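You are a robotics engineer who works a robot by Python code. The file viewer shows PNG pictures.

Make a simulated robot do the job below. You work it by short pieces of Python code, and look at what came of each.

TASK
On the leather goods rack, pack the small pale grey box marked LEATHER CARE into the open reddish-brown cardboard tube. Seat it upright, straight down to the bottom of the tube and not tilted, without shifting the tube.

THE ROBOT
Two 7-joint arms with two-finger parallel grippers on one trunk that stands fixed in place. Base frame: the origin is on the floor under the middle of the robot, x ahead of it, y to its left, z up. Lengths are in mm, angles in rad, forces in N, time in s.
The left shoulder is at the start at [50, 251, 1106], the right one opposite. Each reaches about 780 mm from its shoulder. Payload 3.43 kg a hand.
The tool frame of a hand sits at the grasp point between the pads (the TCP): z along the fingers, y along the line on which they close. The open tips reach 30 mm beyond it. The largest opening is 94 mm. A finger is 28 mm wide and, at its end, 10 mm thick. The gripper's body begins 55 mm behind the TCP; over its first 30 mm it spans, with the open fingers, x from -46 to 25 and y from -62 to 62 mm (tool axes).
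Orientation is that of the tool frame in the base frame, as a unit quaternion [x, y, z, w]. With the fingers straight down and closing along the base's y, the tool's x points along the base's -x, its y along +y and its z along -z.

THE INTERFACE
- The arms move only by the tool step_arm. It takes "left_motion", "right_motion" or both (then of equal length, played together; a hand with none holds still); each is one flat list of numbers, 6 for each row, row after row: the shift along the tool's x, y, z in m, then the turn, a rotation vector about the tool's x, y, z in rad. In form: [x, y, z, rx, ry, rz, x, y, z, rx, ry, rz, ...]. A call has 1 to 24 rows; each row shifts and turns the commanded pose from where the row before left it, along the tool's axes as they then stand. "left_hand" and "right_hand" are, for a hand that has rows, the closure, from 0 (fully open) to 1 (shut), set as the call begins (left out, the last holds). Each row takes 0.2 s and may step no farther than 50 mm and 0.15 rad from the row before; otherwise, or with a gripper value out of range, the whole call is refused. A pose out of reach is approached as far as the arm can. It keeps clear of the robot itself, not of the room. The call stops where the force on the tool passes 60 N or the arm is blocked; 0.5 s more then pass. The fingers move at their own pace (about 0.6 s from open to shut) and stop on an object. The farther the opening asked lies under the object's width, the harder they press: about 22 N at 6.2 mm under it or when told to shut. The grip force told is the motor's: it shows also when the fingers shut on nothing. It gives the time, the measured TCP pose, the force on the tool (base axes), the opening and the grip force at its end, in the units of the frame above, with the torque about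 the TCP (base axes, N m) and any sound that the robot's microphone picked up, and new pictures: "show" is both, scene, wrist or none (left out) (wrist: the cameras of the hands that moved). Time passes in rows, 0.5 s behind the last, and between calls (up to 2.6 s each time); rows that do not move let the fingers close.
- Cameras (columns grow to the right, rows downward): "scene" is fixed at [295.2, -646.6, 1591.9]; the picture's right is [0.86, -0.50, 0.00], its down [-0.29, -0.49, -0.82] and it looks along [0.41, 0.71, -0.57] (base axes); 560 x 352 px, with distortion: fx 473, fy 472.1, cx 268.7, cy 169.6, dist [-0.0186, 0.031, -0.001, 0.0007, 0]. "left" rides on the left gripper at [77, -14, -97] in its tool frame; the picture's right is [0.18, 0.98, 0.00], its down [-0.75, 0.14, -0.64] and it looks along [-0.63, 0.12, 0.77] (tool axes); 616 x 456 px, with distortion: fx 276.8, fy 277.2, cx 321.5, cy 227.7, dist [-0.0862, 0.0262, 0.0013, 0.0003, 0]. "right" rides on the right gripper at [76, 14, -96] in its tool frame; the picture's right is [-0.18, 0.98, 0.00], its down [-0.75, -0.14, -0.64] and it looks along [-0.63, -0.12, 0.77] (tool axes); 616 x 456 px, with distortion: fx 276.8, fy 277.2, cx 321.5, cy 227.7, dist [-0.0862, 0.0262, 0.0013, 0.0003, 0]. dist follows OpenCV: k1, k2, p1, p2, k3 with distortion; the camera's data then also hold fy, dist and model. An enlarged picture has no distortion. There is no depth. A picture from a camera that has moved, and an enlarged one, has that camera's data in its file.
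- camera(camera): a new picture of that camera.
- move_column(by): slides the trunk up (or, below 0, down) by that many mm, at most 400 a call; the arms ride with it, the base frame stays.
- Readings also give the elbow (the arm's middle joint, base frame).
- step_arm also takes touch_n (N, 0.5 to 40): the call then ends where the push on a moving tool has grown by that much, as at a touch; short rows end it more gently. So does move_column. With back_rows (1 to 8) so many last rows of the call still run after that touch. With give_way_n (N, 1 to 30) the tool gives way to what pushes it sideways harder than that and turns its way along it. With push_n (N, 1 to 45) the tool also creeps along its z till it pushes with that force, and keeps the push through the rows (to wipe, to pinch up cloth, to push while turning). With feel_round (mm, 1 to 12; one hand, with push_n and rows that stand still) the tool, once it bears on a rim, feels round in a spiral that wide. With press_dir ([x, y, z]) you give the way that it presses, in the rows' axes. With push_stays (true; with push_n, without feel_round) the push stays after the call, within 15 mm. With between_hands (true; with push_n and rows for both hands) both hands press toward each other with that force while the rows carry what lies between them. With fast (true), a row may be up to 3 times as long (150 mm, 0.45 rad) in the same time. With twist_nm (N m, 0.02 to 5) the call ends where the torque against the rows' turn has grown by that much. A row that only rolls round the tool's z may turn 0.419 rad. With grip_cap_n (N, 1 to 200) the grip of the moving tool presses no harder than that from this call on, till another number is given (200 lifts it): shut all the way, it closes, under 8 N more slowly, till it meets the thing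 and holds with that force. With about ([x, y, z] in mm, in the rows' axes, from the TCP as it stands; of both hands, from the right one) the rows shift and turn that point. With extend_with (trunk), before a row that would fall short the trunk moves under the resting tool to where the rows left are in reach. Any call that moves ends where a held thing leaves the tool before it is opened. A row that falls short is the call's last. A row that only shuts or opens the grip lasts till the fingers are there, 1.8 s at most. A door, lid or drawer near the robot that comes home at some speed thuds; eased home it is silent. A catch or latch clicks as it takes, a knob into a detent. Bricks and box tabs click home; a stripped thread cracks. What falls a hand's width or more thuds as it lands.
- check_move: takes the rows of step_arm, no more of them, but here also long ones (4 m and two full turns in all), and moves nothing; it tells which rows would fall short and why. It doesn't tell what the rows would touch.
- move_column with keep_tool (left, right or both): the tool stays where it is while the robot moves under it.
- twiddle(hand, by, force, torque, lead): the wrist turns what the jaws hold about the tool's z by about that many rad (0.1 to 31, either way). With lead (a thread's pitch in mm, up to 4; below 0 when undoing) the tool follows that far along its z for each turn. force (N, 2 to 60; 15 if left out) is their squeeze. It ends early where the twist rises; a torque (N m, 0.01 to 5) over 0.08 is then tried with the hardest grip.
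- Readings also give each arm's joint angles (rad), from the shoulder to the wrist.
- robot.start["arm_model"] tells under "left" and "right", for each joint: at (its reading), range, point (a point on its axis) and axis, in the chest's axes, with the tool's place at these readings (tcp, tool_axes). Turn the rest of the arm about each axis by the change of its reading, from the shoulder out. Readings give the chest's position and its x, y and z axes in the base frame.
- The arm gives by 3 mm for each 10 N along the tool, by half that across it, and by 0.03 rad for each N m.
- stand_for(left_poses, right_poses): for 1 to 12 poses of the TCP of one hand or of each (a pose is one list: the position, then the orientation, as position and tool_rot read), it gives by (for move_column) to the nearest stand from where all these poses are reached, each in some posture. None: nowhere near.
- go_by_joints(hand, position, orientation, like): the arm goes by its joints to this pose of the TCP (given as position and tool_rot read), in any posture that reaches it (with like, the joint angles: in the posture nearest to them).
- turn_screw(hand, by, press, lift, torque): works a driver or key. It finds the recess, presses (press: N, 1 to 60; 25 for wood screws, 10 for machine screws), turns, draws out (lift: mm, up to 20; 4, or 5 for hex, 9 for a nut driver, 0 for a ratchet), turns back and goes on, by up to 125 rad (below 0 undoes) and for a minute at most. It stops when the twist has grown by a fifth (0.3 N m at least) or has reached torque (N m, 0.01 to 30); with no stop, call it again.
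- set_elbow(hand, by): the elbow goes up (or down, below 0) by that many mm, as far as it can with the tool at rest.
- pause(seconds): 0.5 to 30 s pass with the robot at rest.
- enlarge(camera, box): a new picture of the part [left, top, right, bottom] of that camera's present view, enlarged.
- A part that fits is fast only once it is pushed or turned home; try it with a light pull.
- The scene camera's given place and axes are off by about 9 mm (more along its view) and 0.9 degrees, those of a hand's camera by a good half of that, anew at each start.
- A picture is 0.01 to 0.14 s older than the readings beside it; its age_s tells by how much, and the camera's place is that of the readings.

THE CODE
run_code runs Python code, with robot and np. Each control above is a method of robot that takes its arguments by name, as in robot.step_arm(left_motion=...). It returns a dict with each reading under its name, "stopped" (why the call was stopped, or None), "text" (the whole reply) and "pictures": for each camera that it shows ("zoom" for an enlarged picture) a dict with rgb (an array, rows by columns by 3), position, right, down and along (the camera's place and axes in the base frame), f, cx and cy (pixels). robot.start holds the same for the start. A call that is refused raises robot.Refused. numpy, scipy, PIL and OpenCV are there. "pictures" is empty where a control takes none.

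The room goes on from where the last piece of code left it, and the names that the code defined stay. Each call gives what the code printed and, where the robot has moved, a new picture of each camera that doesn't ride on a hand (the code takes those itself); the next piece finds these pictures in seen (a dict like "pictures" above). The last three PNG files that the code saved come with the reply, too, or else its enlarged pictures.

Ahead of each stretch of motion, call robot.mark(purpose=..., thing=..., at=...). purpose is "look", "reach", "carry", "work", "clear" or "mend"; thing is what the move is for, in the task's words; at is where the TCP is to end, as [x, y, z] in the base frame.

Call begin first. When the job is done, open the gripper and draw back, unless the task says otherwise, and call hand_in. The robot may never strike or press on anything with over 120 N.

Request:
begin()

```text
The code runs in /workdir/runs/start0.
clock: 0.0
left_position: [319.2, 120.1, 1342.8]
left_tool_rot: [0.0, 1.0, -0.001, 0.001]
left_ft_force: [0.5, 0.6, -0.8]
left_ft_torque: [0.0, -0.02, 0.01]
left_grip_width: 93.6
left_grasp_force: 0.1
left_joint angles: [2.925, 0.157, -2.272, 1.091, -0.295, 2.011, -2.419]
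left_elbow: [123.5, 283.5, 1392.7]
right_position: [310.0, -143.8, 1262.6]
right_tool_rot: [0.0, 1.0, 0.0, 0.0]
right_ft_force: [0.0, 0.3, 0.7]
right_ft_torque: [-0.01, 0.0, 0.0]
right_grip_width: 94.1
right_grasp_force: 0.0
right_joint angles: [2.471, 0.517, -1.532, 1.55, -0.733, 2.011, -1.894]
right_elbow: [214.6, -380.9, 1317.1]
trunk travel left (down, up): [-322.0, 110.0]
chest position: [-0.1, 1.3, 1107.6]
chest axes: [[1.0, -0.0004, 0.0], [0.0004, 1.0, 0.0], [0.0, 0.0, 1.0]]
at 0 s; pictures: scene
```

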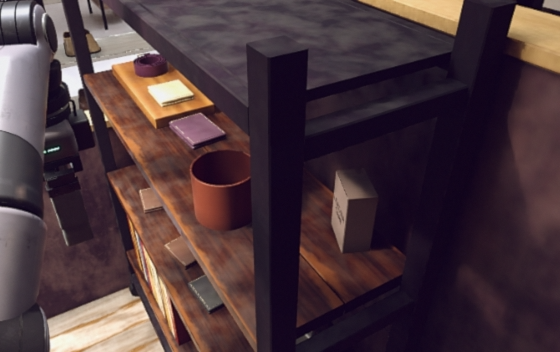

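```python
from PIL import Image
import json
print(robot.start.keys())
print(robot.start['arm_model'])
def save(p,name,scale=1):
    im=Image.fromarray(p['rgb'].astype(np.uint8))
    if scale!=1: im=im.resize((int(im.width*scale),int(im.height*scale)),Image.LANCZOS)
    im.save(name)
P={}
for c in ['scene','left','right']:
    r=robot.camera(camera=c)
    P[c]=r['pictures'][c]
    print({k:v for k,v in P[c].items() if k!='rgb'})
    save(P[c],c+'0.png',2)
```

```text
dict_keys(['stopped', 'text', 'clock', 'left_position', 'left_tool_rot', 'left_ft_force', 'left_ft_torque', 'left_grip_width', 'left_grasp_force', 'left_joint angles', 'left_elbow', 'right_position', 'right_tool_rot', 'right_ft_force', 'right_ft_torque', 'right_grip_width', 'right_grasp_force', 'right_joint angles', 'right_elbow', 'trunk travel left (down, up)', 'chest position', 'chest axes', 'pictures', 'arm_model'])
{'left': {'at': [2.9257, 0.1576, -2.27172, 1.09048, -0.29426, 2.00992, -2.41938], 'range': [[-1.15192, 2.96706], [-0.40143, 2.56563], [-2.56563, 2.56563], [0.03491, 2.51327], [-2.86234, 2.86234], [-2.00713, 2.00713], [-3.00197, 3.00197]], 'point': [[50.0, 186.7, 0.0], [50.0, 251.1, 0.0], [68.9, 265.2, 86.1], [126.1, 282.8, 286.7], [186.4, 237.5, 343.3], [319.4, 120.6, 427.0], [319.5, 120.5, 372.0]], 'axis': [[0.0, -1.0, 0.0], [-0.9768, 0.0, 0.2143], [-0.2116, -0.1569, -0.9647], [0.7248, 0.6369, -0.2626], [-0.6793, 0.5969, -0.427], [0.6602, 0.751, -0.0005], [-0.0012, 0.0017, 1.0]], 'slides': [False, False, False, False, False, False, False], 'tcp': [319.7, 120.3, 237.0], 'tool_axes': [[-1.0, -0.001, -0.0012], [-0.001, 1.0, -0.0017], [0.0012, -0.0017, -1.0]]}, 'right': {'at': [2.47208, 0.51609, -1.53257, 1.54898, -0.73251, 2.00992, -1.89403], 'range': [[-1.15192, 2.96706], [-0.40143, 2.56563], [-2.56563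, 2.56563], [0.03491, 2.51327], [-2.86234, 2.86234], [-2.00713, 2.00713], [-3.00197, 3.00197]], 'point': [[50.0, -186.7, 0.0], [50.0, -251.1, 0.0], [98.2, -295.2, 60.9], [216.2, -380.6, 211.2], [253.4, -311.8, 263.8], [309.7, -143.7, 347.0], [309.7, -143.7, 292.0]], 'axis': [[0.0, -1.0, 0.0], [0.7841, 0.0, -0.6207], [0.5398, -0.4935, 0.682], [-0.7952, -0.0332, 0.6054], [0.2878, 0.8582, 0.4251], [-0.9481, 0.3179, 0.0001], [-0.0002, -0.0001, -1.0]], 'slides': [False, False, False, False, False, False, False], 'tcp': [309.7, -143.7, 157.0], 'tool_axes': [[-1.0, 0.0003, 0.0002], [0.0003, 1.0, -0.0001], [-0.0002, -0.0001, -1.0]]}}
{'position': array([ 295.2, -646.6, 1591.9]), 'right': array([ 0.8633, -0.5047,  0.    ]), 'down': array([-0.2892, -0.4946, -0.8196]), 'along': array([ 0.4136,  0.7075, -0.573 ]), 'f': 473.0, 'cx': 268.7, 'cy': 169.6, 'fy': 472.1, 'dist': array([-0.0186,  0.031 , -0.001 ,  0.0007,  0.    ]), 'model': 'radial', 'age_s': 0.075}
{'position': array([ 242.3,  106.2, 1439.1]), 'right': array([-0.1838,  0.983 , -0.0025]), 'down': array([0.753 , 0.1424, 0.6424]), 'along': array([ 0.6318,  0.1162, -0.7664]), 'f': 276.8, 'cx': 321.5, 'cy': 227.7, 'fy': 277.2, 'dist': array([-0.0862,  0.0262,  0.0013,  0.0003,  0.    ]), 'model': 'radial', 'age_s': 0.068}
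{'position': array([ 232.4, -130.6, 1358.5]), 'right': array([0.1858, 0.9826, 0.0011]), 'down': array([ 0.7535, -0.1432,  0.6416]), 'along': array([ 0.6306, -0.1184, -0.767 ]), 'f': 276.8, 'cx': 321.5, 'cy': 227.7, 'fy': 277.2, 'dist': array([-0.0862,  0.0262,  0.0013,  0.0003,  0.    ]), 'model': 'radial', 'age_s': 0.066}
at 0 s; pictures: scene0.png, left0.png, right0.png
```

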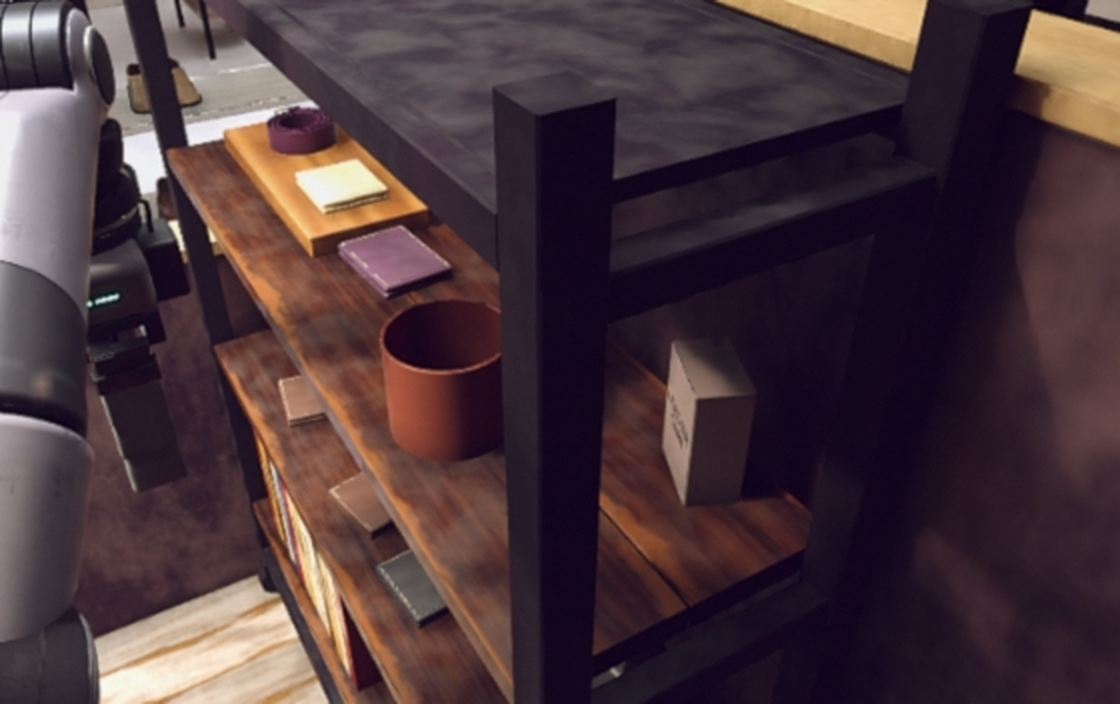

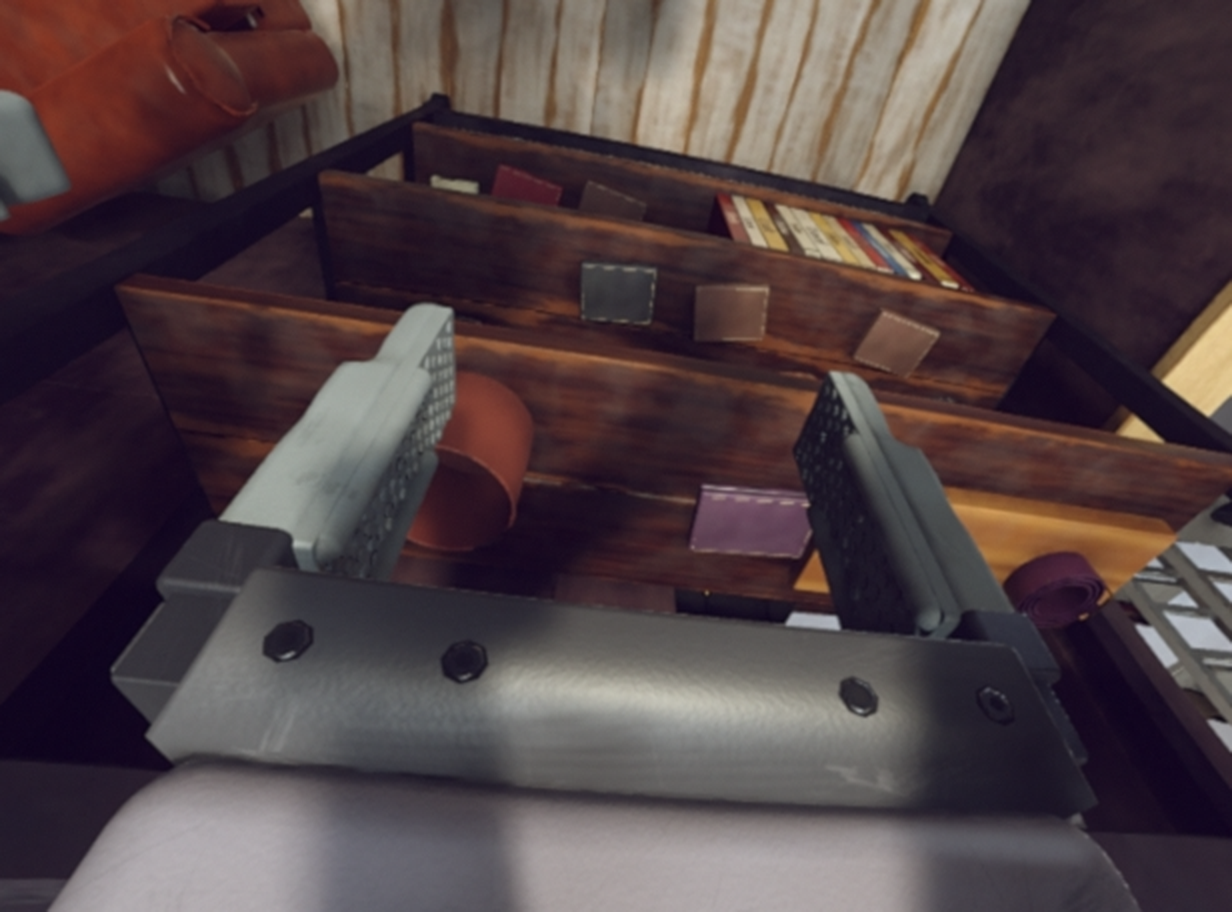

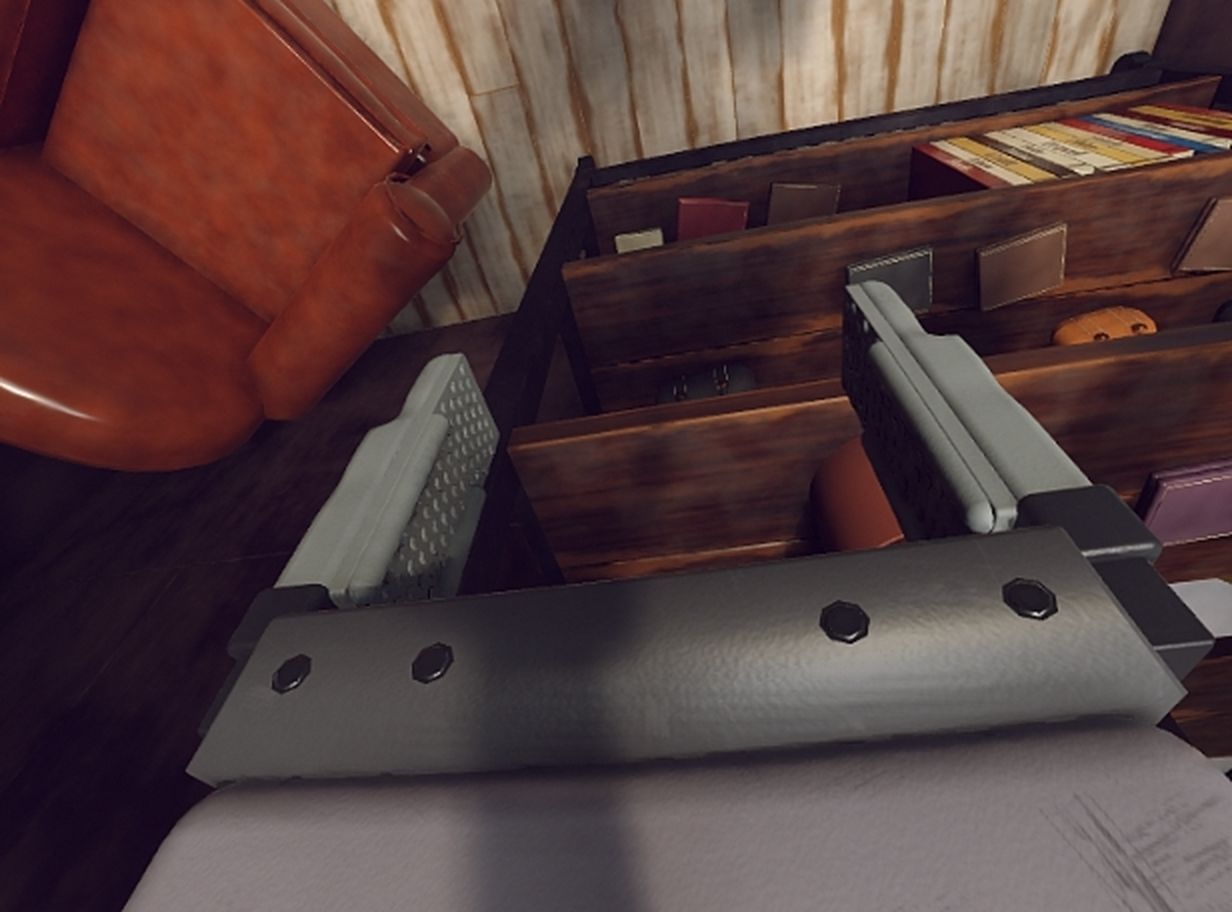

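```python
Z={}
for n,b in [('box',[305,160,405,260]),('tube',[175,135,275,235]),('mid',[160,10,460,352])]:
    r=robot.enlarge(camera='scene',box=b)
    Z[n]=r['pictures']['zoom']
    print({k:v for k,v in Z[n].items() if k!='rgb'},Z[n]['rgb'].shape)
    a=(Z[n]['rgb']/255.)**0.65*255
    Image.fromarray(a.astype(np.uint8)).save('z_'+n+'.png')
```

```text
{'position': array([ 295.2, -646.6, 1591.9]), 'right': array([ 0.8633, -0.5047,  0.    ]), 'down': array([-0.2892, -0.4946, -0.8196]), 'along': array([ 0.4136,  0.7075, -0.573 ]), 'f': 1649.0, 'cx': -21.2, 'cy': 33.5, 'age_s': 0.075} (350, 560, 3)
{'position': array([ 295.2, -646.6, 1591.9]), 'right': array([ 0.8633, -0.5047,  0.    ]), 'down': array([-0.2892, -0.4946, -0.8196]), 'along': array([ 0.4136,  0.7075, -0.573 ]), 'f': 1650.4, 'cx': 432.7, 'cy': 120.9, 'age_s': 0.075} (350, 560, 3)
{'position': array([ 295.2, -646.6, 1591.9]), 'right': array([ 0.8633, -0.5047,  0.    ]), 'down': array([-0.2892, -0.4946, -0.8196]), 'along': array([ 0.4136,  0.7075, -0.573 ]), 'f': 481.7, 'cx': 259.7, 'cy': 163.0, 'age_s': 0.075} (350, 560, 3)
at 0 s; pictures: z_box.png, z_tube.png, z_mid.png
```

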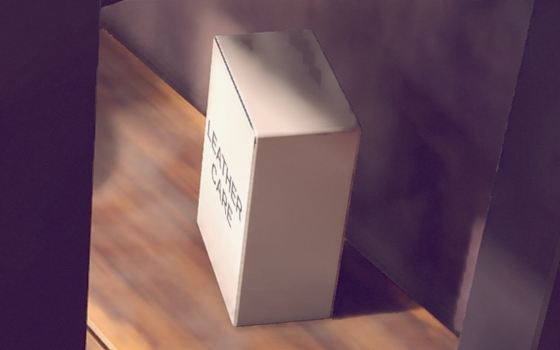

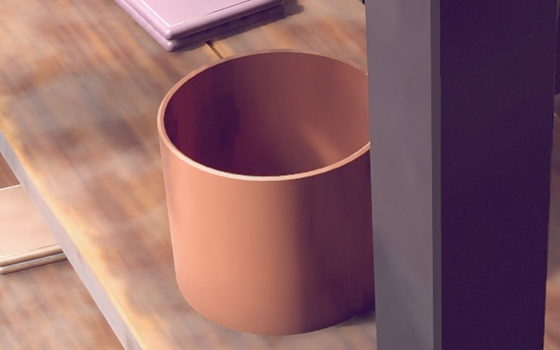

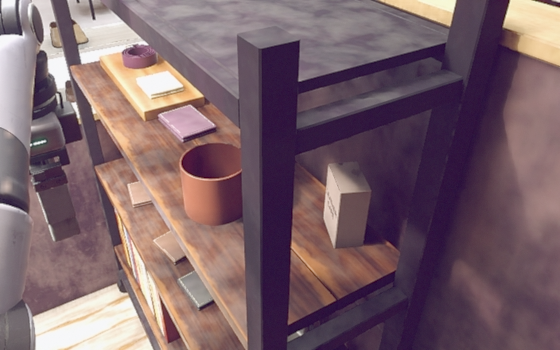

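```python
import cv2
from scipy.spatial.transform import Rotation as Rot
from scipy.optimize import least_squares
np.set_printoptions(precision=3,suppress=True)
def Kof(p): return np.array([[p['f'],0,p['cx']],[0,p.get('fy',p['f']),p['cy']],[0,0,1.]])
def Rof(p): return np.array([p['right'],p['down'],p['along']],float).T
def ray(p,uv):
    d=np.array(p.get('dist',np.zeros(5)),float)
    x=cv2.undistortPointsIter(np.array([[uv]],float),Kof(p),d,None,None,(3,50,1e-9))[0,0]
    v=Rof(p)@np.array([x[0],x[1],1]); return np.array(p['position'],float),v/np.linalg.norm(v)
def proj(p,X):
    X=np.atleast_2d(X).astype(float); c=(X-p['position'])@Rof(p)
    return cv2.projectPoints(c,np.zeros(3),np.zeros(3),Kof(p),np.array(p.get('dist',np.zeros(5)),float))[0][:,0]
def tri(obs):
    A=np.zeros((3,3));b=np.zeros(3);rs=[]
    for p,uv in obs:
        o,d=ray(p,uv);M=np.eye(3)-np.outer(d,d);A+=M;b+=M@o;rs.append((o,M))
    X=np.linalg.solve(A,b);return X,[round(float(np.linalg.norm(M@(X-o))),1) for o,M in rs]
def onz(p,uv,z):
    o,d=ray(p,uv);return o+d*(z-o[2])/d[2]
h=lambda u,v:((u+.5)/2-.5,(v+.5)/2-.5)
S,L,R=P['scene'],P['left'],P['right']
print('wallet back right',tri([(S,h(452,268)),(L,h(691,548))]))
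print('wallet front right',tri([(S,h(386,289)),(L,h(702,492)),(R,h(1163,482))]))
print('shelf corner',tri([(L,h(117,288)),(R,h(508,447))]))
print('lower shelf corner',tri([(L,h(319,178)),(R,h(562,270))]))
print('dark wallet fr',tri([(S,h(418,620)),(L,h(582,265)),(R,h(848,269))]))
print('dark wallet fl',tri([(S,h(376,568)),(L,h(656,269)),(R,h(932,250))]))
print('lower shelf left corner',tri([(S,h(214,346)),(L,h(1056,316))]))
print('board fl',tri([(S,h(223,131)),(L,h(1175,537))]))
```

```text
wallet back right (array([ 701.202,  244.939, 1022.119]), [6.6, 6.6])
wallet front right (array([ 609.55 ,  237.364, 1029.912]), [9.9, 5.2, 9.8])
shelf corner (array([ 481.113, -285.126, 1026.907]), [3.8, 3.8])
lower shelf corner (array([ 477.076, -280.816,  678.644]), [5.0, 5.0])
dark wallet fr (array([547.423,  75.831, 654.643]), [5.1, 5.7, 8.4])
dark wallet fl (array([536.421, 182.509, 653.266]), [7.2, 4.8, 10.4])
lower shelf left corner (array([496.47 , 861.64 , 599.109]), [3.5, 3.5])
board fl (array([ 576.816,  796.165, 1026.519]), [8.7, 8.7])
at 0 s; pictures: none, as the robot has not moved
```

```python
def vert(p,uv,xy):
    o,d=ray(p,uv); t=((np.array(xy[:2])-o[:2])@d[:2])/(d[:2]@d[:2]); return o+t*d
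for zs in [1005,1015,1025]:
    print('zs',zs)
    B=Z['box']
    b=[onz(B,uv,zs) for uv in [(197,222),(234,325),(332,318)]]
    t=[vert(B,uv,x) for uv,x in zip([(215,36),(256,136),(361,129)],b)]
    print(np.array(b),np.array(t),np.linalg.norm(b[0]-b[1]),np.linalg.norm(b[2]-b[1]))
    zt=np.mean([x[2] for x in t]); print(np.array([onz(B,uv,zt) for uv in [(215,36),(256,136),(361,129),(313,30)]]))
    T=Z['tube']
    f=onz(T,(270,335),zs); tt=vert(T,(262,180),f); print('tube front',f,tt)
    pts=np.array([onz(T,uv,tt[2]) for uv in [(262,180),(158,120),(270,49),(200,68),(190,162),(340,164),(350,61)]])
    s=least_squares(lambda q:np.linalg.norm(pts[:,:2]-q[:2],axis=1)-q[2],[*pts.mean(0)[:2],50]);print(s.x,s.fun)
    print('edge',onz(S,h(167,149),zs),onz(S,h(512,680),zs),onz(S,h(594,657),zs),onz(S,h(806,548),zs),'back',onz(S,h(610,340),zs),onz(S,h(808,510),zs))
# posts
print('post top',vert(S,h(539,115),[480,-320]))
for zt in [1340,1360,1380,1400,1420]:
    print(zt,[onz(S,h(*uv),zt) for uv in [(240,0),(495,213),(614,181),(903,101)]])
```

```text
zs 1005
[[ 730.76  -132.337 1005.   ]
 [ 700.768 -203.525 1005.   ]
 [ 745.9   -224.283 1005.   ]] [[ 730.505 -132.121 1126.249]
 [ 700.334 -203.129 1124.432]
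 [ 744.948 -223.272 1124.43 ]] 77.24858589631299 49.677627914642436
[[ 731.638 -130.782 1125.037]
 [ 699.81  -203.703 1125.037]
 [ 744.364 -223.821 1125.037]
 [ 776.706 -151.131 1125.037]]
tube front [ 546.589  -47.805 1005.   ] [ 548.264  -48.514 1106.372]
[579.838   2.489  59.537] [ 0.448  0.402  0.015 -0.489 -0.221 -0.493  0.337]
edge [ 486.362  803.402 1005.   ] [ 487.801 -280.265 1005.   ] [ 549.124 -293.507 1005.   ] [ 757.936 -292.683 1005.   ] back [ 785.9     38.185 1005.   ] [ 790.124 -261.029 1005.   ]
zs 1015
[[ 723.339 -141.099 1015.   ]
 [ 693.857 -211.074 1015.   ]
 [ 738.221 -231.479 1015.   ]] [[ 723.088 -140.887 1134.183]
 [ 693.431 -210.685 1132.397]
 [ 737.285 -230.485 1132.395]] 75.93237213082806 48.83118681880595
[[ 724.201 -139.57  1132.992]
 [ 692.916 -211.25  1132.992]
 [ 736.711 -231.025 1132.992]
 [ 768.502 -159.573 1132.992]]
tube front [ 542.306  -58.008 1015.   ] [ 543.953  -58.704 1114.644]
[574.988  -8.571  58.522] [ 0.441  0.395  0.015 -0.481 -0.218 -0.484  0.331]
edge [ 483.105  778.696 1015.   ] [ 484.52  -286.507 1015.   ] [ 544.798 -299.523 1015.   ] [ 750.052 -298.713 1015.   ] back [ 777.539   26.517 1015.   ] [ 781.691 -267.599 1015.   ]
zs 1025
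[[ 715.917 -149.861 1025.   ]
 [ 686.947 -218.624 1025.   ]
 [ 730.542 -238.675 1025.   ]] [[ 715.671 -149.653 1142.117]
 [ 686.528 -218.241 1140.362]
 [ 729.622 -237.698 1140.36 ]] 74.61615836534311 47.98474572296966
[[ 716.765 -148.359 1140.946]
 [ 686.022 -218.796 1140.946]
 [ 729.058 -238.228 1140.946]
 [ 760.297 -168.015 1140.946]]
tube front [ 538.022  -68.21  1025.   ] [ 539.641  -68.895 1122.917]
[570.138 -19.63   57.508] [ 0.433  0.389  0.015 -0.472 -0.214 -0.476  0.326]
edge [ 479.848  753.99  1025.   ] [ 481.238 -292.749 1025.   ] [ 540.471 -305.539 1025.   ] [ 742.167 -304.743 1025.   ] back [ 769.178   14.849 1025.   ] [ 773.258 -274.168 1025.   ]
post top [ 484.949 -322.901 1443.564]
1340 [array([ 517.672,  301.715, 1340.   ]), array([ 520.018, -213.128, 1340.   ]), array([ 602.888, -212.519, 1340.   ]), array([ 860.308, -207.352, 1340.   ])]
1360 [array([ 500.009,  226.422, 1360.   ]), array([ 502.168, -247.544, 1360.   ]), array([ 578.459, -246.983, 1360.   ]), array([ 815.44 , -242.227, 1360.   ])]
1380 [array([ 482.345,  151.129, 1380.   ]), array([ 484.318, -281.96 , 1380.   ]), array([ 554.029, -281.448, 1380.   ]), array([ 770.572, -277.102, 1380.   ])]
1400 [array([ 464.682,   75.836, 1400.   ]), array([ 466.469, -316.377, 1400.   ]), array([ 529.6  , -315.912, 1400.   ]), array([ 725.705, -311.976, 1400.   ])]
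1420 [array([ 447.018,    0.543, 1420.   ]), array([ 448.619, -350.793, 1420.   ]), array([ 505.171, -350.377, 1420.   ]), array([ 680.837, -346.851, 1420.   ])]
at 0 s; pictures: none, as the robot has not moved
```

```python
from scipy.spatial.transform import Slerp
from scipy.interpolate import CubicSpline, PchipInterpolator
print('board underside',vert(S,h(497,268),[484,-282]))
def ori(pitch,yaw,roll=0):
    # pitch: deg below level, yaw: deg about base z; camera under the hand
    return Rot.from_euler('z',yaw,degrees=True)*Rot.from_euler('y',90+pitch,degrees=True)*Rot.from_euler('z',roll,degrees=True)
def rows_from(p0,R0,poses):
    out=[];p=np.array(p0,float);Rr=R0
    for q,Q in poses:
        d=Rr.inv().apply(np.array(q)-p)/1000; w=(Rr.inv()*Q).as_rotvec()
        out+=list(d)+list(w);p=np.array(q,float);Rr=Q
    return [float(x) for x in out]
def path(keys,n,ease=True):
    # keys: [x,y,z,pitch,yaw]
    K=np.array(keys,float); w=np.array([1,1,1,3,3])
    s=np.r_[0,np.cumsum(np.linalg.norm(np.diff(K,axis=0)*w,axis=1))]; s/=s[-1]
    f=PchipInterpolator(s,K,axis=0)
    t=np.arange(1,n+1)/n
    if ease: t=0.4*t+0.6*(3*t**2-2*t**3)
    V=f(t); return [(v[:3],ori(v[3],v[4])) for v in V]
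cur=robot.start
def pose(r): return np.array(r['right_position'],float),Rot.from_quat(r['right_tool_rot'])
p0,R0=pose(cur)
print(ori(90,0).as_quat())
keys=[[420,-130,1220,45,-10],[560,-125,1215,22,-23],[690,-168,1175,15,-23],[724,-182,1137,15,-23],[715,-180,1165,15,-23],[580,-140,1250,15,0],[568,-10,1250,15,10],[568,-10,1140,15,10]]
poses=[(k[:3],ori(k[3],k[4])) for k in keys]
print(robot.check_move(right_motion=rows_from(p0,R0,poses))['text'])
r=robot.enlarge(camera='scene',box=[0,50,200,270]);a=(r['pictures']['zoom']['rgb']/255.)**0.6*255;Image.fromarray(a.astype(np.uint8)).resize((1120,700)).save('hand.png')
```

```text
board underside [ 484.418 -282.217 1349.21 ]
[0. 1. 0. 0.]
every row is in reach
at 0 s; pictures: scene, hand.png
```

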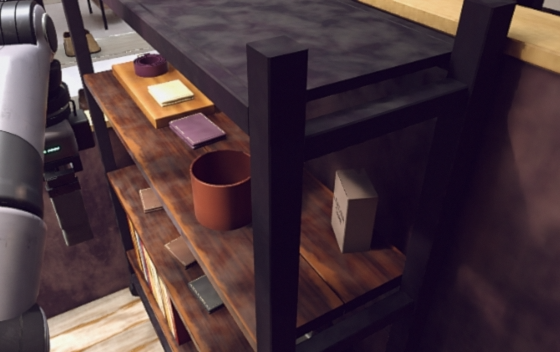

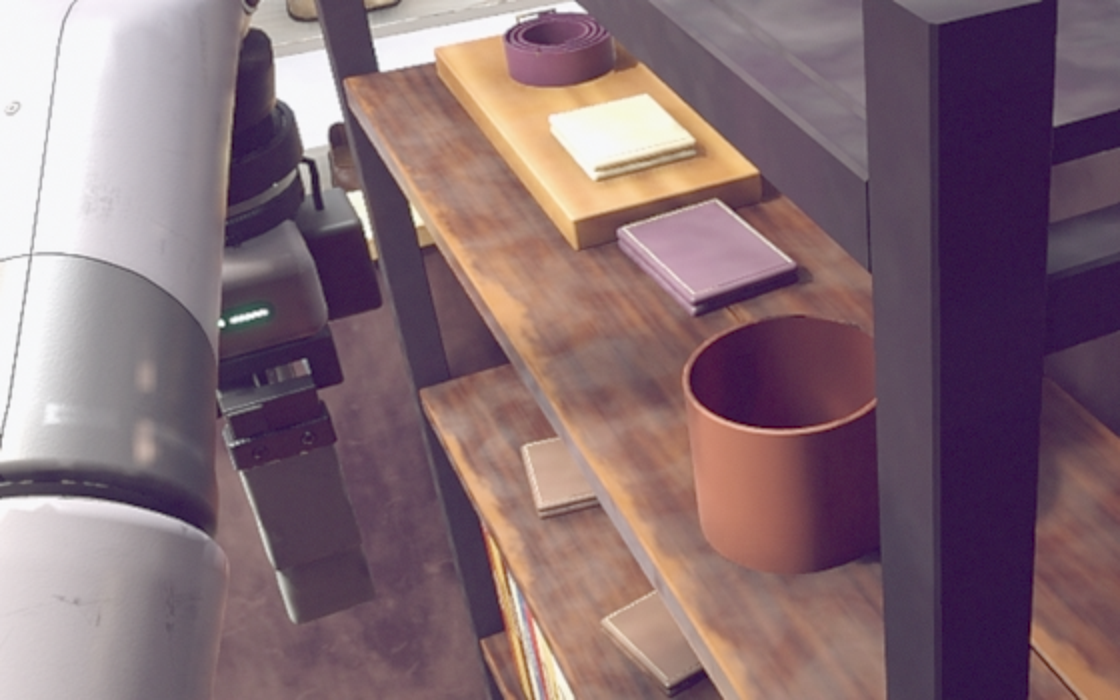

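```python
def show(r):
    for k in ['stopped','clock','right_position','right_tool_rot','right_ft_force','right_ft_torque','right_grip_width','right_grasp_force','right_joint angles','right_elbow','chest position']:
        print(k,r.get(k))
def gsave(p,name,scale=2,g=0.65):
    a=(p['rgb']/255.)**g*255; im=Image.fromarray(a.astype(np.uint8)); im.resize((int(im.width*scale),int(im.height*scale)),Image.LANCZOS).save(name)
robot.mark(purpose='reach',thing='pale grey box marked LEATHER CARE',at=[724,-182,1137])
ps=path([[*p0,90,0],[425,-130,1218,45,-10]],9)
cur=robot.step_arm(right_motion=rows_from(p0,R0,ps),right_hand=0,show='both')
show(cur)
V1=cur['pictures']['right'];S1=cur['pictures']['scene'];T1=pose(cur)
gsave(V1,'v1.png')
```

```text
stopped None
clock 2.2
right_position [424.3, -130.5, 1219.3]
right_tool_rot [0.081, 0.921, -0.036, 0.38]
right_ft_force [-0.2, -0.2, -0.5]
right_ft_torque [-0.02, 0.03, -0.02]
right_grip_width 94.1
right_grasp_force 0.0
right_joint angles [2.527, 0.515, -1.758, 1.888, -1.48, 1.553, -1.665]
right_elbow [209.5, -380.2, 1323.0]
chest position [0.0, 1.3, 1107.7]
at 2 s; pictures: scene, v1.png
```

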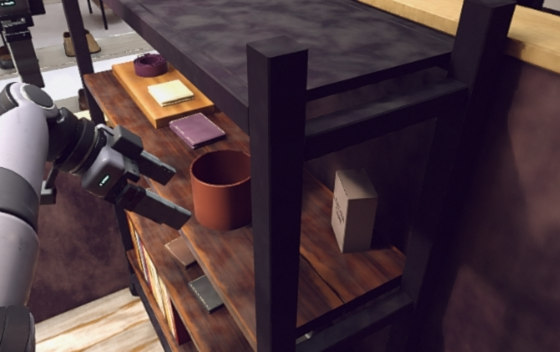

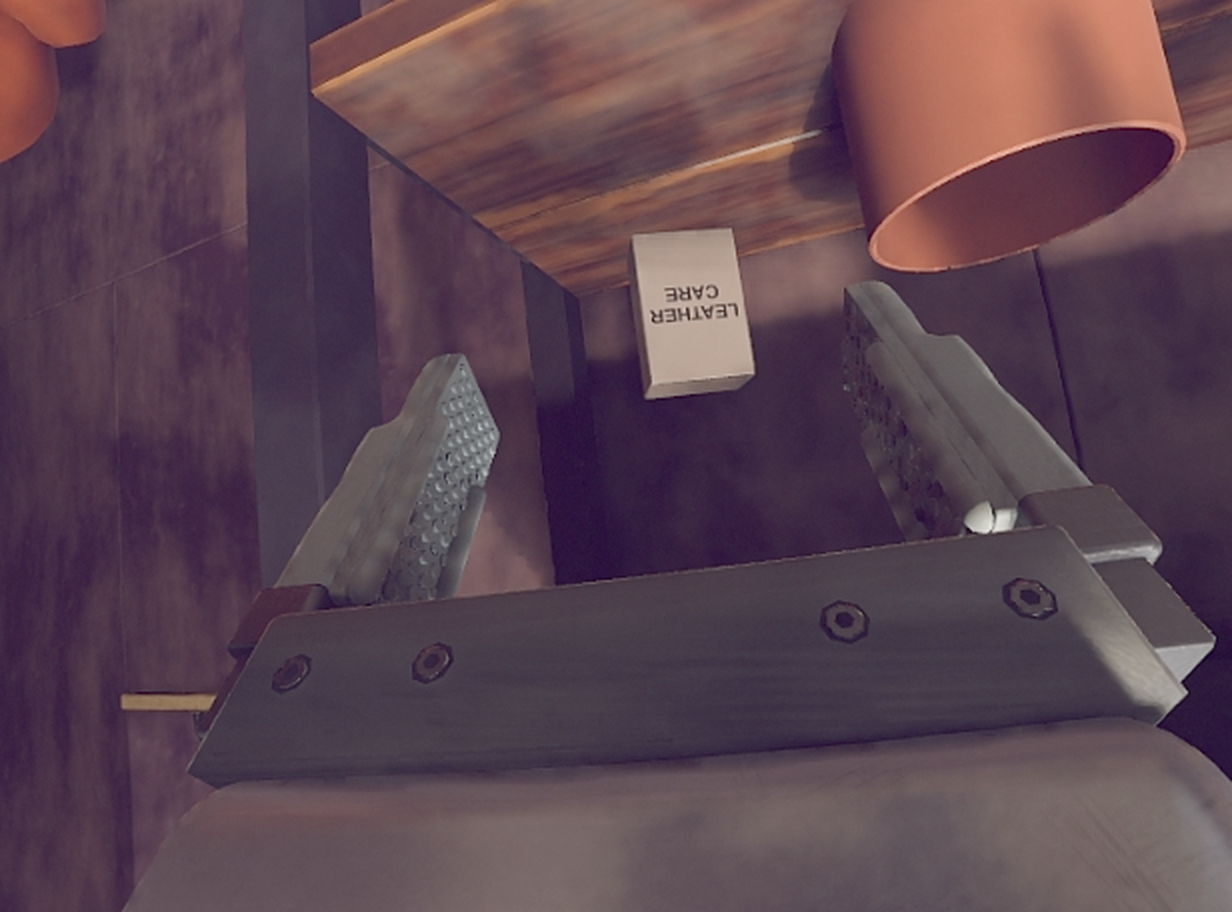

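```python
def zoom(cam,box,name,g=0.65):
    p=robot.enlarge(camera=cam,box=box)['pictures']['zoom'];Z[name]=p;gsave(p,name+'.png',2,g);print(name,p['rgb'].shape,p['f']);return p
zoom('right',[290,105,410,205],'b1');zoom('right',[405,0,605,150],'t1');zoom('scene',[100,140,200,240],'f1')
```

```text
b1 (456, 616, 3) 1223.3
t1 (456, 616, 3) 758.5
f1 (350, 560, 3) 1647.6
at 2 s; pictures: b1.png, t1.png, f1.png
```

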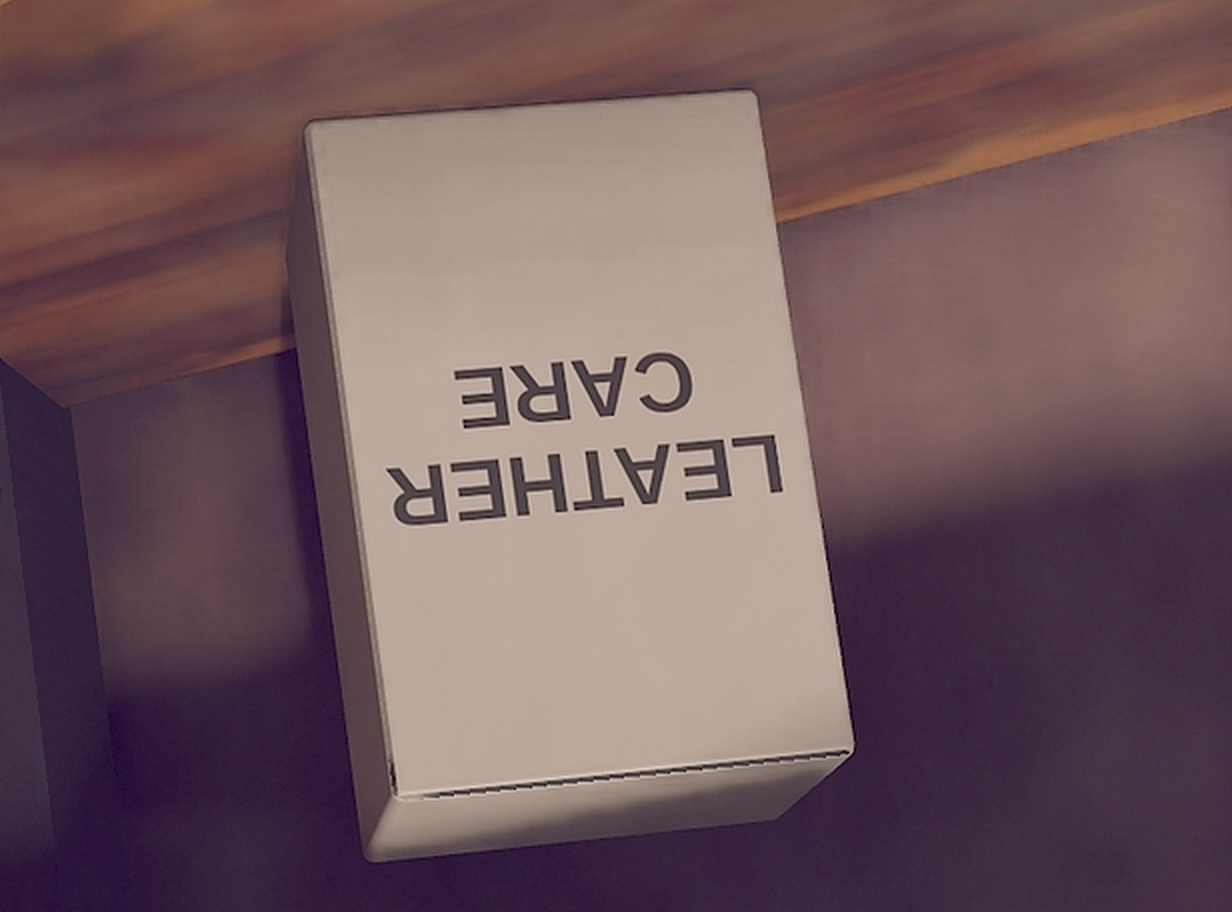

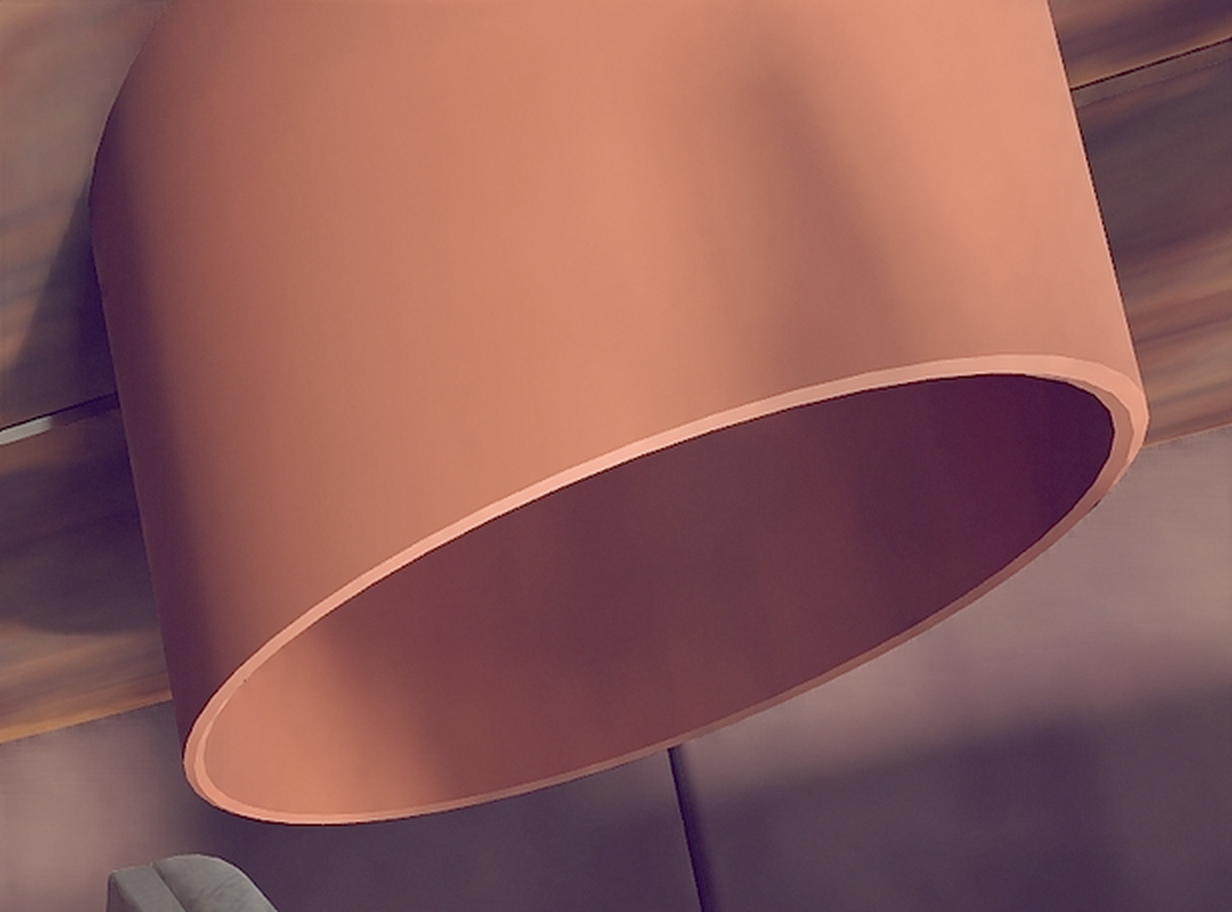

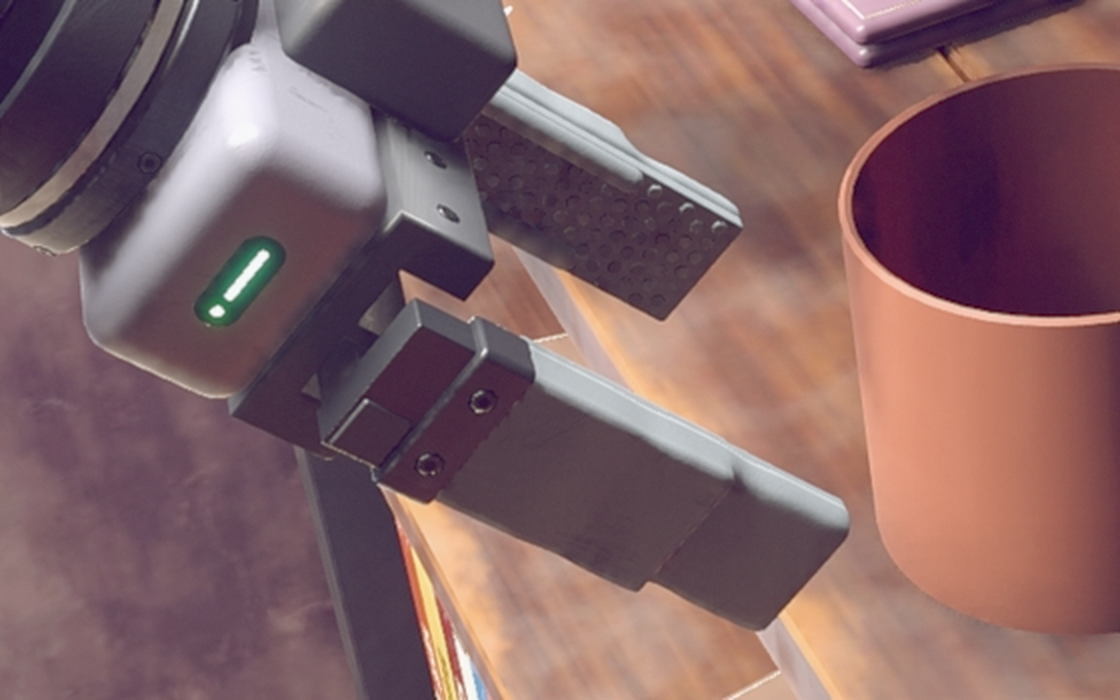

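```python
zoom('scene',[315,165,395,257],'bs');zoom('scene',[185,145,260,235],'ts');zoom('scene',[20,80,200,240],'hs')
```

```text
bs (350, 560, 3) 1792.6
ts (350, 560, 3) 1834.1
hs (350, 560, 3) 1029.2
at 2 s; pictures: bs.png, ts.png, hs.png
```

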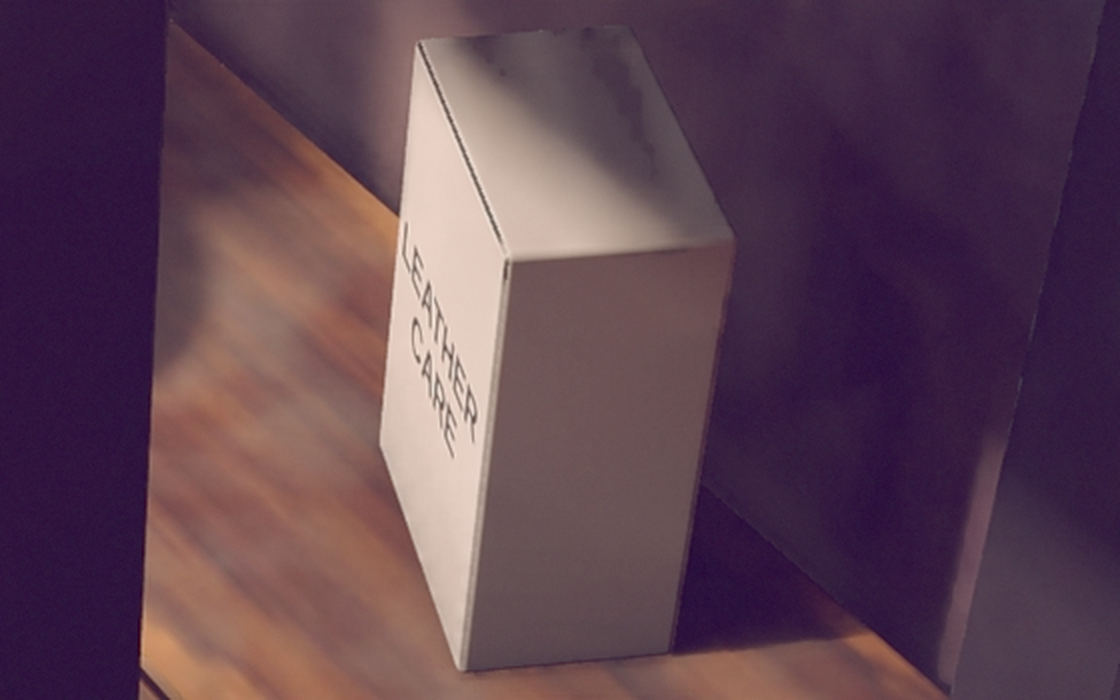

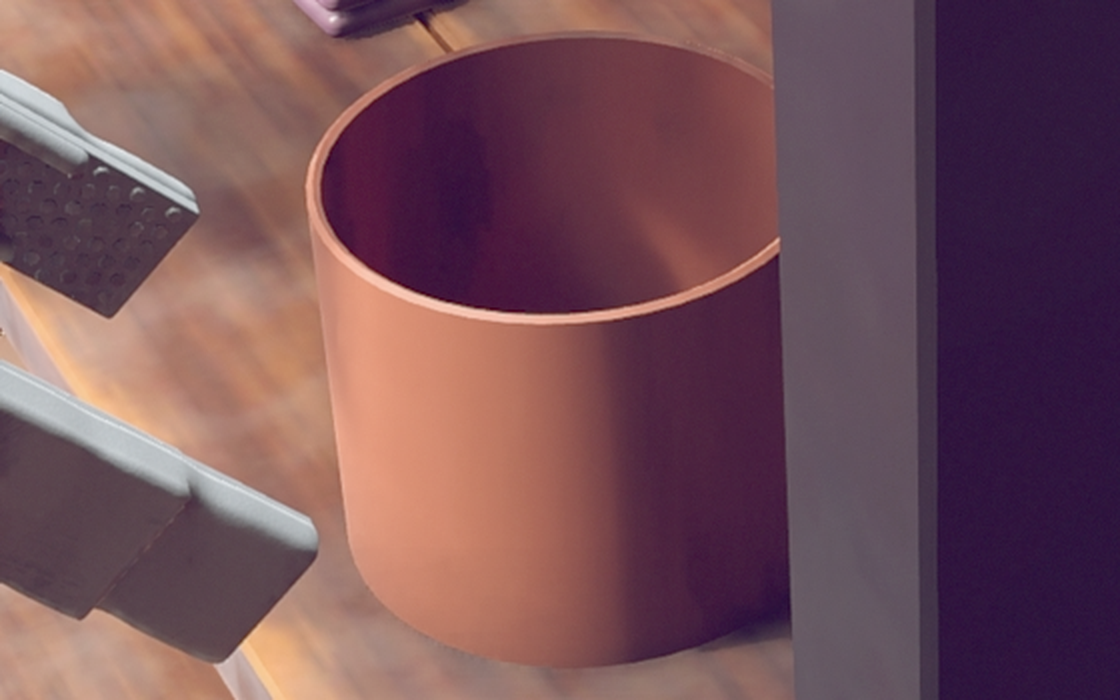

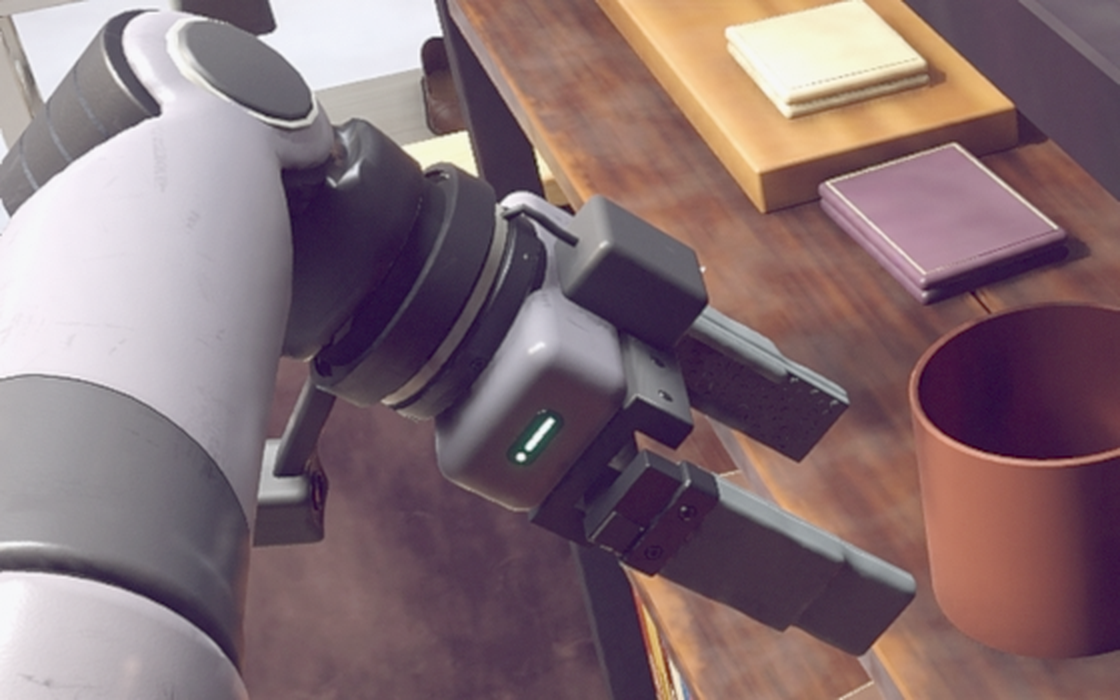

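```python
names=['sx','sy','sz','sa','sb','sc','hx','hy','hz','ha','hb','hc','zs','bx','by','byaw','bw','bd','bh','tx','ty','ro','ri','th','cx','cy']
x0=np.array([0]*12+[1015,731,-185,-23,76,49,118,575,-9,58,55,100,481,-285],float)
def corr(p,q,kind):
    o=0 if kind=='s' else 6
    Rc=Rof(p); U,_,Vt=np.linalg.svd(Rc);Rc=U@Vt
    R2=Rc@Rot.from_rotvec(np.radians(q[o+3:o+6])).as_matrix()
    d=dict(p); d['position']=np.array(p['position'])+Rc@q[o:o+3]; d['right'],d['down'],d['along']=R2.T; return d
def bc(q,i,j,k): # i: -1 front/+1 back, j: +1 left, k: 0 bottom / 1 top
    d=dict(zip(names,q)); return np.array([d['bx'],d['by'],d['zs']])+Rot.from_euler('z',d['byaw'],degrees=True).apply([i*d['bd']/2,j*d['bw']/2,k*d['bh']])
boxobs=[('s',Z['bs'],{(-1,1,1):(417,40),(-1,-1,1):(509,259),(1,-1,1):(738,243),(1,1,1):(629,25),(-1,1,0):(378,447),(-1,-1,0):(462,674),(1,-1,0):(673,654)}),
 ('h',Z['b1'],{(-1,-1,0):(307,120),(-1,1,0):(757,88),(-1,1,1):(857,753),(-1,-1,1):(395,800),(1,-1,1):(365,864),(1,1,1):(779,819)})]
rimobs=[('s',Z['ts'],'ri',[(321,190),(345,247),(400,286),(470,308),(550,314),(640,304),(720,275),(770,243),(345,127),(400,83),(470,52)]),
 ('h',Z['t1'],'ri',[(1114,430),(1080,390),(1000,374),(900,382),(800,404),(700,435),(600,473),(500,517),(400,570),(300,638),(206,760),(1080,502),(1000,570),(900,634),(800,686)]),
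 ('h',Z['t1'],'ro',[(183,765),(1150,420),(320,826),(670,748),(900,645)]),
 ('s',Z['ts'],'ro',[(306,190),(570,31)]),
 ('s',Z['ts'],'bot',[(370,590),(430,636),(500,661),(570,668),(650,659)]),
 ('h',Z['t1'],'bot',[(165,5),(130,70),(103,135)]),
 ('h',P['right'],'bot',[(812,482),(830,456),(858,438)])]
fingobs=[('s',Z['f1'],T1,{(-14,47,30):(742,226),(14,47,30):(664,322),(-14,-57,30):(850,528),(14,-57,30):(763,634)}),
 ('h',V1,T1,{(14,47,30):(845,288),(-14,47,30):(843,388),(14,-47,30):(465,354),(-14,-47,30):(500,433)})]
ptobs=[('h',P['right'],(508,447)),('h',V1,(311,92))]
def res(q,verbose=False):
    d=dict(zip(names,q)); r=list(q[0:3]/[6,6,9])+list(q[3:6]/0.6)+list(q[6:9]/[3,3,5])+list(q[9:12]/0.35)
    def add(tag,e):
        e=np.ravel(e);r.extend(e)
        if verbose: print(tag,np.round(e,1))
    def perr(c,X,uv):
        return (proj(c,X)[0]-h(*uv))/c['f']*((X-c['position'])@c['along'])
    for k,p,o in boxobs:
        c=corr(p,q,k); add('box',[perr(c,bc(q,*i),uv)/0.7 for i,uv in o.items()])
    for k,p,w,o in rimobs:
        c=corr(p,q,k); z=d['zs']+(0 if w=='bot' else d['th']); rr=d['ri'] if w=='ri' else d['ro']
        e=[]
        for uv in o:
            X=onz(c,h(*uv),z); v=X[:2]-[d['tx'],d['ty']]; n=np.r_[v/np.linalg.norm(v),0]; t=np.cross([0,0,1],n); dd=ray(c,h(*uv))[1]; m=np.cross(t,dd); m/=np.linalg.norm(m)
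            e.append((np.linalg.norm(v)-rr)*abs(m@n)/0.7)
        add('rim'+w,e)
    for k,p,T,o in fingobs:
        c=corr(p,q,k); add('fing',[perr(c,T[0]+T[1].apply(i),uv)/1.0 for i,uv in o.items()])
    for k,p,uv in ptobs:
        add('pt',perr(corr(p,q,k),np.array([d['cx'],d['cy'],d['zs']]),uv)/1.2)
    return np.array(r)
def fit():
    global Q,D
    s=least_squares(res,x0);Q=s.x;D=dict(zip(names,Q));sd=np.sqrt(np.diag(np.linalg.inv(s.jac.T@s.jac)))
    res(Q,True);print({n:(round(a,1),round(b,1)) for n,a,b in zip(names,Q.tolist(),sd.tolist())})
fit()
c=corr(S,Q,'s');print('under',vert(c,h(497,268),[D['cx'],D['cy']]))
```

```text
box [-0.   0.3 -0.1 -0.2  0.4 -1.   0.2  0.1  0.5 -0.9 -0.5  0.6 -0.3  0.7]
box [-0.3  0.2 -0.2 -0.3 -0.3 -0.1 -0.1  0.2  0.5 -0.5  0.3 -0.3]
rimri [-0.3 -0.   0.1  0.2 -0.   0.1 -0.2  0.2 -0.1 -0.1  0.7]
rimri [ 0.1  0.2  0.6  0.6  0.4  0.1 -0.2 -0.3 -0.4 -0.6 -0.2 -0.1 -0.5 -0.4
 -0.1]
rimro [ 0.  -0.4  0.8  0.5 -0. ]
rimro [-0.4 -0. ]
rimbot [-0.1 -0.3  0.2  0.2  0. ]
rimbot [ 0.5 -0.3 -0.4]
rimbot [-0.2  0.5  0.6]
fing [ 1.   0.1  0.   0.1  0.6 -0.1 -0.8 -0.2]
fing [-0.5 -0.2 -0.9 -0.7  0.5 -0.5  1.1  1. ]
pt [0.1 1.3]
pt [-0.4 -1.1]
{'sx': (2.3, 2.5), 'sy': (-9.1, 2.3), 'sz': (-4.9, 5.1), 'sa': (0.3, 0.2), 'sb': (-0.3, 0.2), 'sc': (0.1, 0.1), 'hx': (-2.7, 0.7), 'hy': (1.2, 0.6), 'hz': (2.6, 0.9), 'ha': (-0.0, 0.2), 'hb': (-0.2, 0.2), 'hc': (0.0, 0.1), 'zs': (1025.2, 1.9), 'bx': (732.9, 2.8), 'by': (-178.1, 1.1), 'byaw': (-23.1, 0.4), 'bw': (79.2, 0.8), 'bd': (49.0, 0.7), 'bh': (119.1, 1.0), 'tx': (576.7, 1.7), 'ty': (1.6, 1.4), 'ro': (60.0, 0.6), 'ri': (56.5, 0.5), 'th': (99.8, 1.0), 'cx': (480.7, 1.4), 'cy': (-288.8, 1.8)}
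under [ 480.791 -288.792 1367.83 ]
at 2 s; pictures: none, as the robot has not moved
```

```python
def clear(ps):
    out=[]
    for p,Rr in ps:
        def dt(X):
            a=max(np.hypot(X[0]-D['tx'],X[1]-D['ty'])-D['ro'],0); b=max(X[2]-D['zs']-D['th'],0); return np.hypot(a,b)
        cam=p+Rr.apply([84,15,-105]); w=p+Rr.apply([0,0,-190]); top=p+Rr.apply([-55,0,-95])
        db=lambda X:np.hypot(max(480-X[0],0),max(1355-X[2],0))
        out.append([*p,dt(cam)-33,cam[2]-33-D['zs'],dt(w)-55,db(w)-55,db(top)])
    return np.array(out)
ax=np.array([np.cos(np.radians(D['byaw'])),np.sin(np.radians(D['byaw'])),0])
G=np.array([D['bx'],D['by'],D['zs']+D['bh']+2.5])-5*ax
pre=G-58*ax+[0,0,35]
p0,R0=pose(cur)
ps=path([[*p0,45,-10],[570,-143,1208,27,-15],[*pre,14,-22]],10)
C=clear(ps);print(C.round(0),G)
assert C[:,3:].min()>12
robot.mark(purpose='reach',thing='pale grey box marked LEATHER CARE',at=[float(v) for v in G])
cur=robot.step_arm(right_motion=rows_from(p0,R0,ps),show='both')
show(cur)
V2=cur['pictures']['right'];T2=pose(cur)
gsave(V2,'v2.png');zoom('scene',[290,130,410,260],'bs2')
```

```text
[[ 439. -132. 1219.  214.  172.  270.  122.   78.]
 [ 461. -133. 1218.  192.  164.  253.  106.   64.]
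 [ 489. -136. 1217.  164.  155.  232.   87.   50.]
 [ 519. -138. 1214.  133.  143.  207.   66.   44.]
 [ 552. -141. 1210.  101.  130.  179.   48.   50.]
 [ 584. -144. 1206.   69.  117.  151.   37.   59.]
 [ 614. -147. 1200.   41.  102.  122.   37.   69.]
 [ 640. -150. 1193.   19.   88.   96.   48.   80.]
 [ 661. -152. 1186.    7.   76.   74.   62.   90.]
 [ 675. -153. 1182.    3.   68.   60.   72.   97.]] [ 728.313 -176.146 1146.852]
Traceback (most recent call last):
  File "code10", line 17, in <module>
    assert C[:,3:].min()>12
           ^^^^^^^^^^^^^^^^
AssertionError
at 2 s; pictures: none, as the robot has not moved
```

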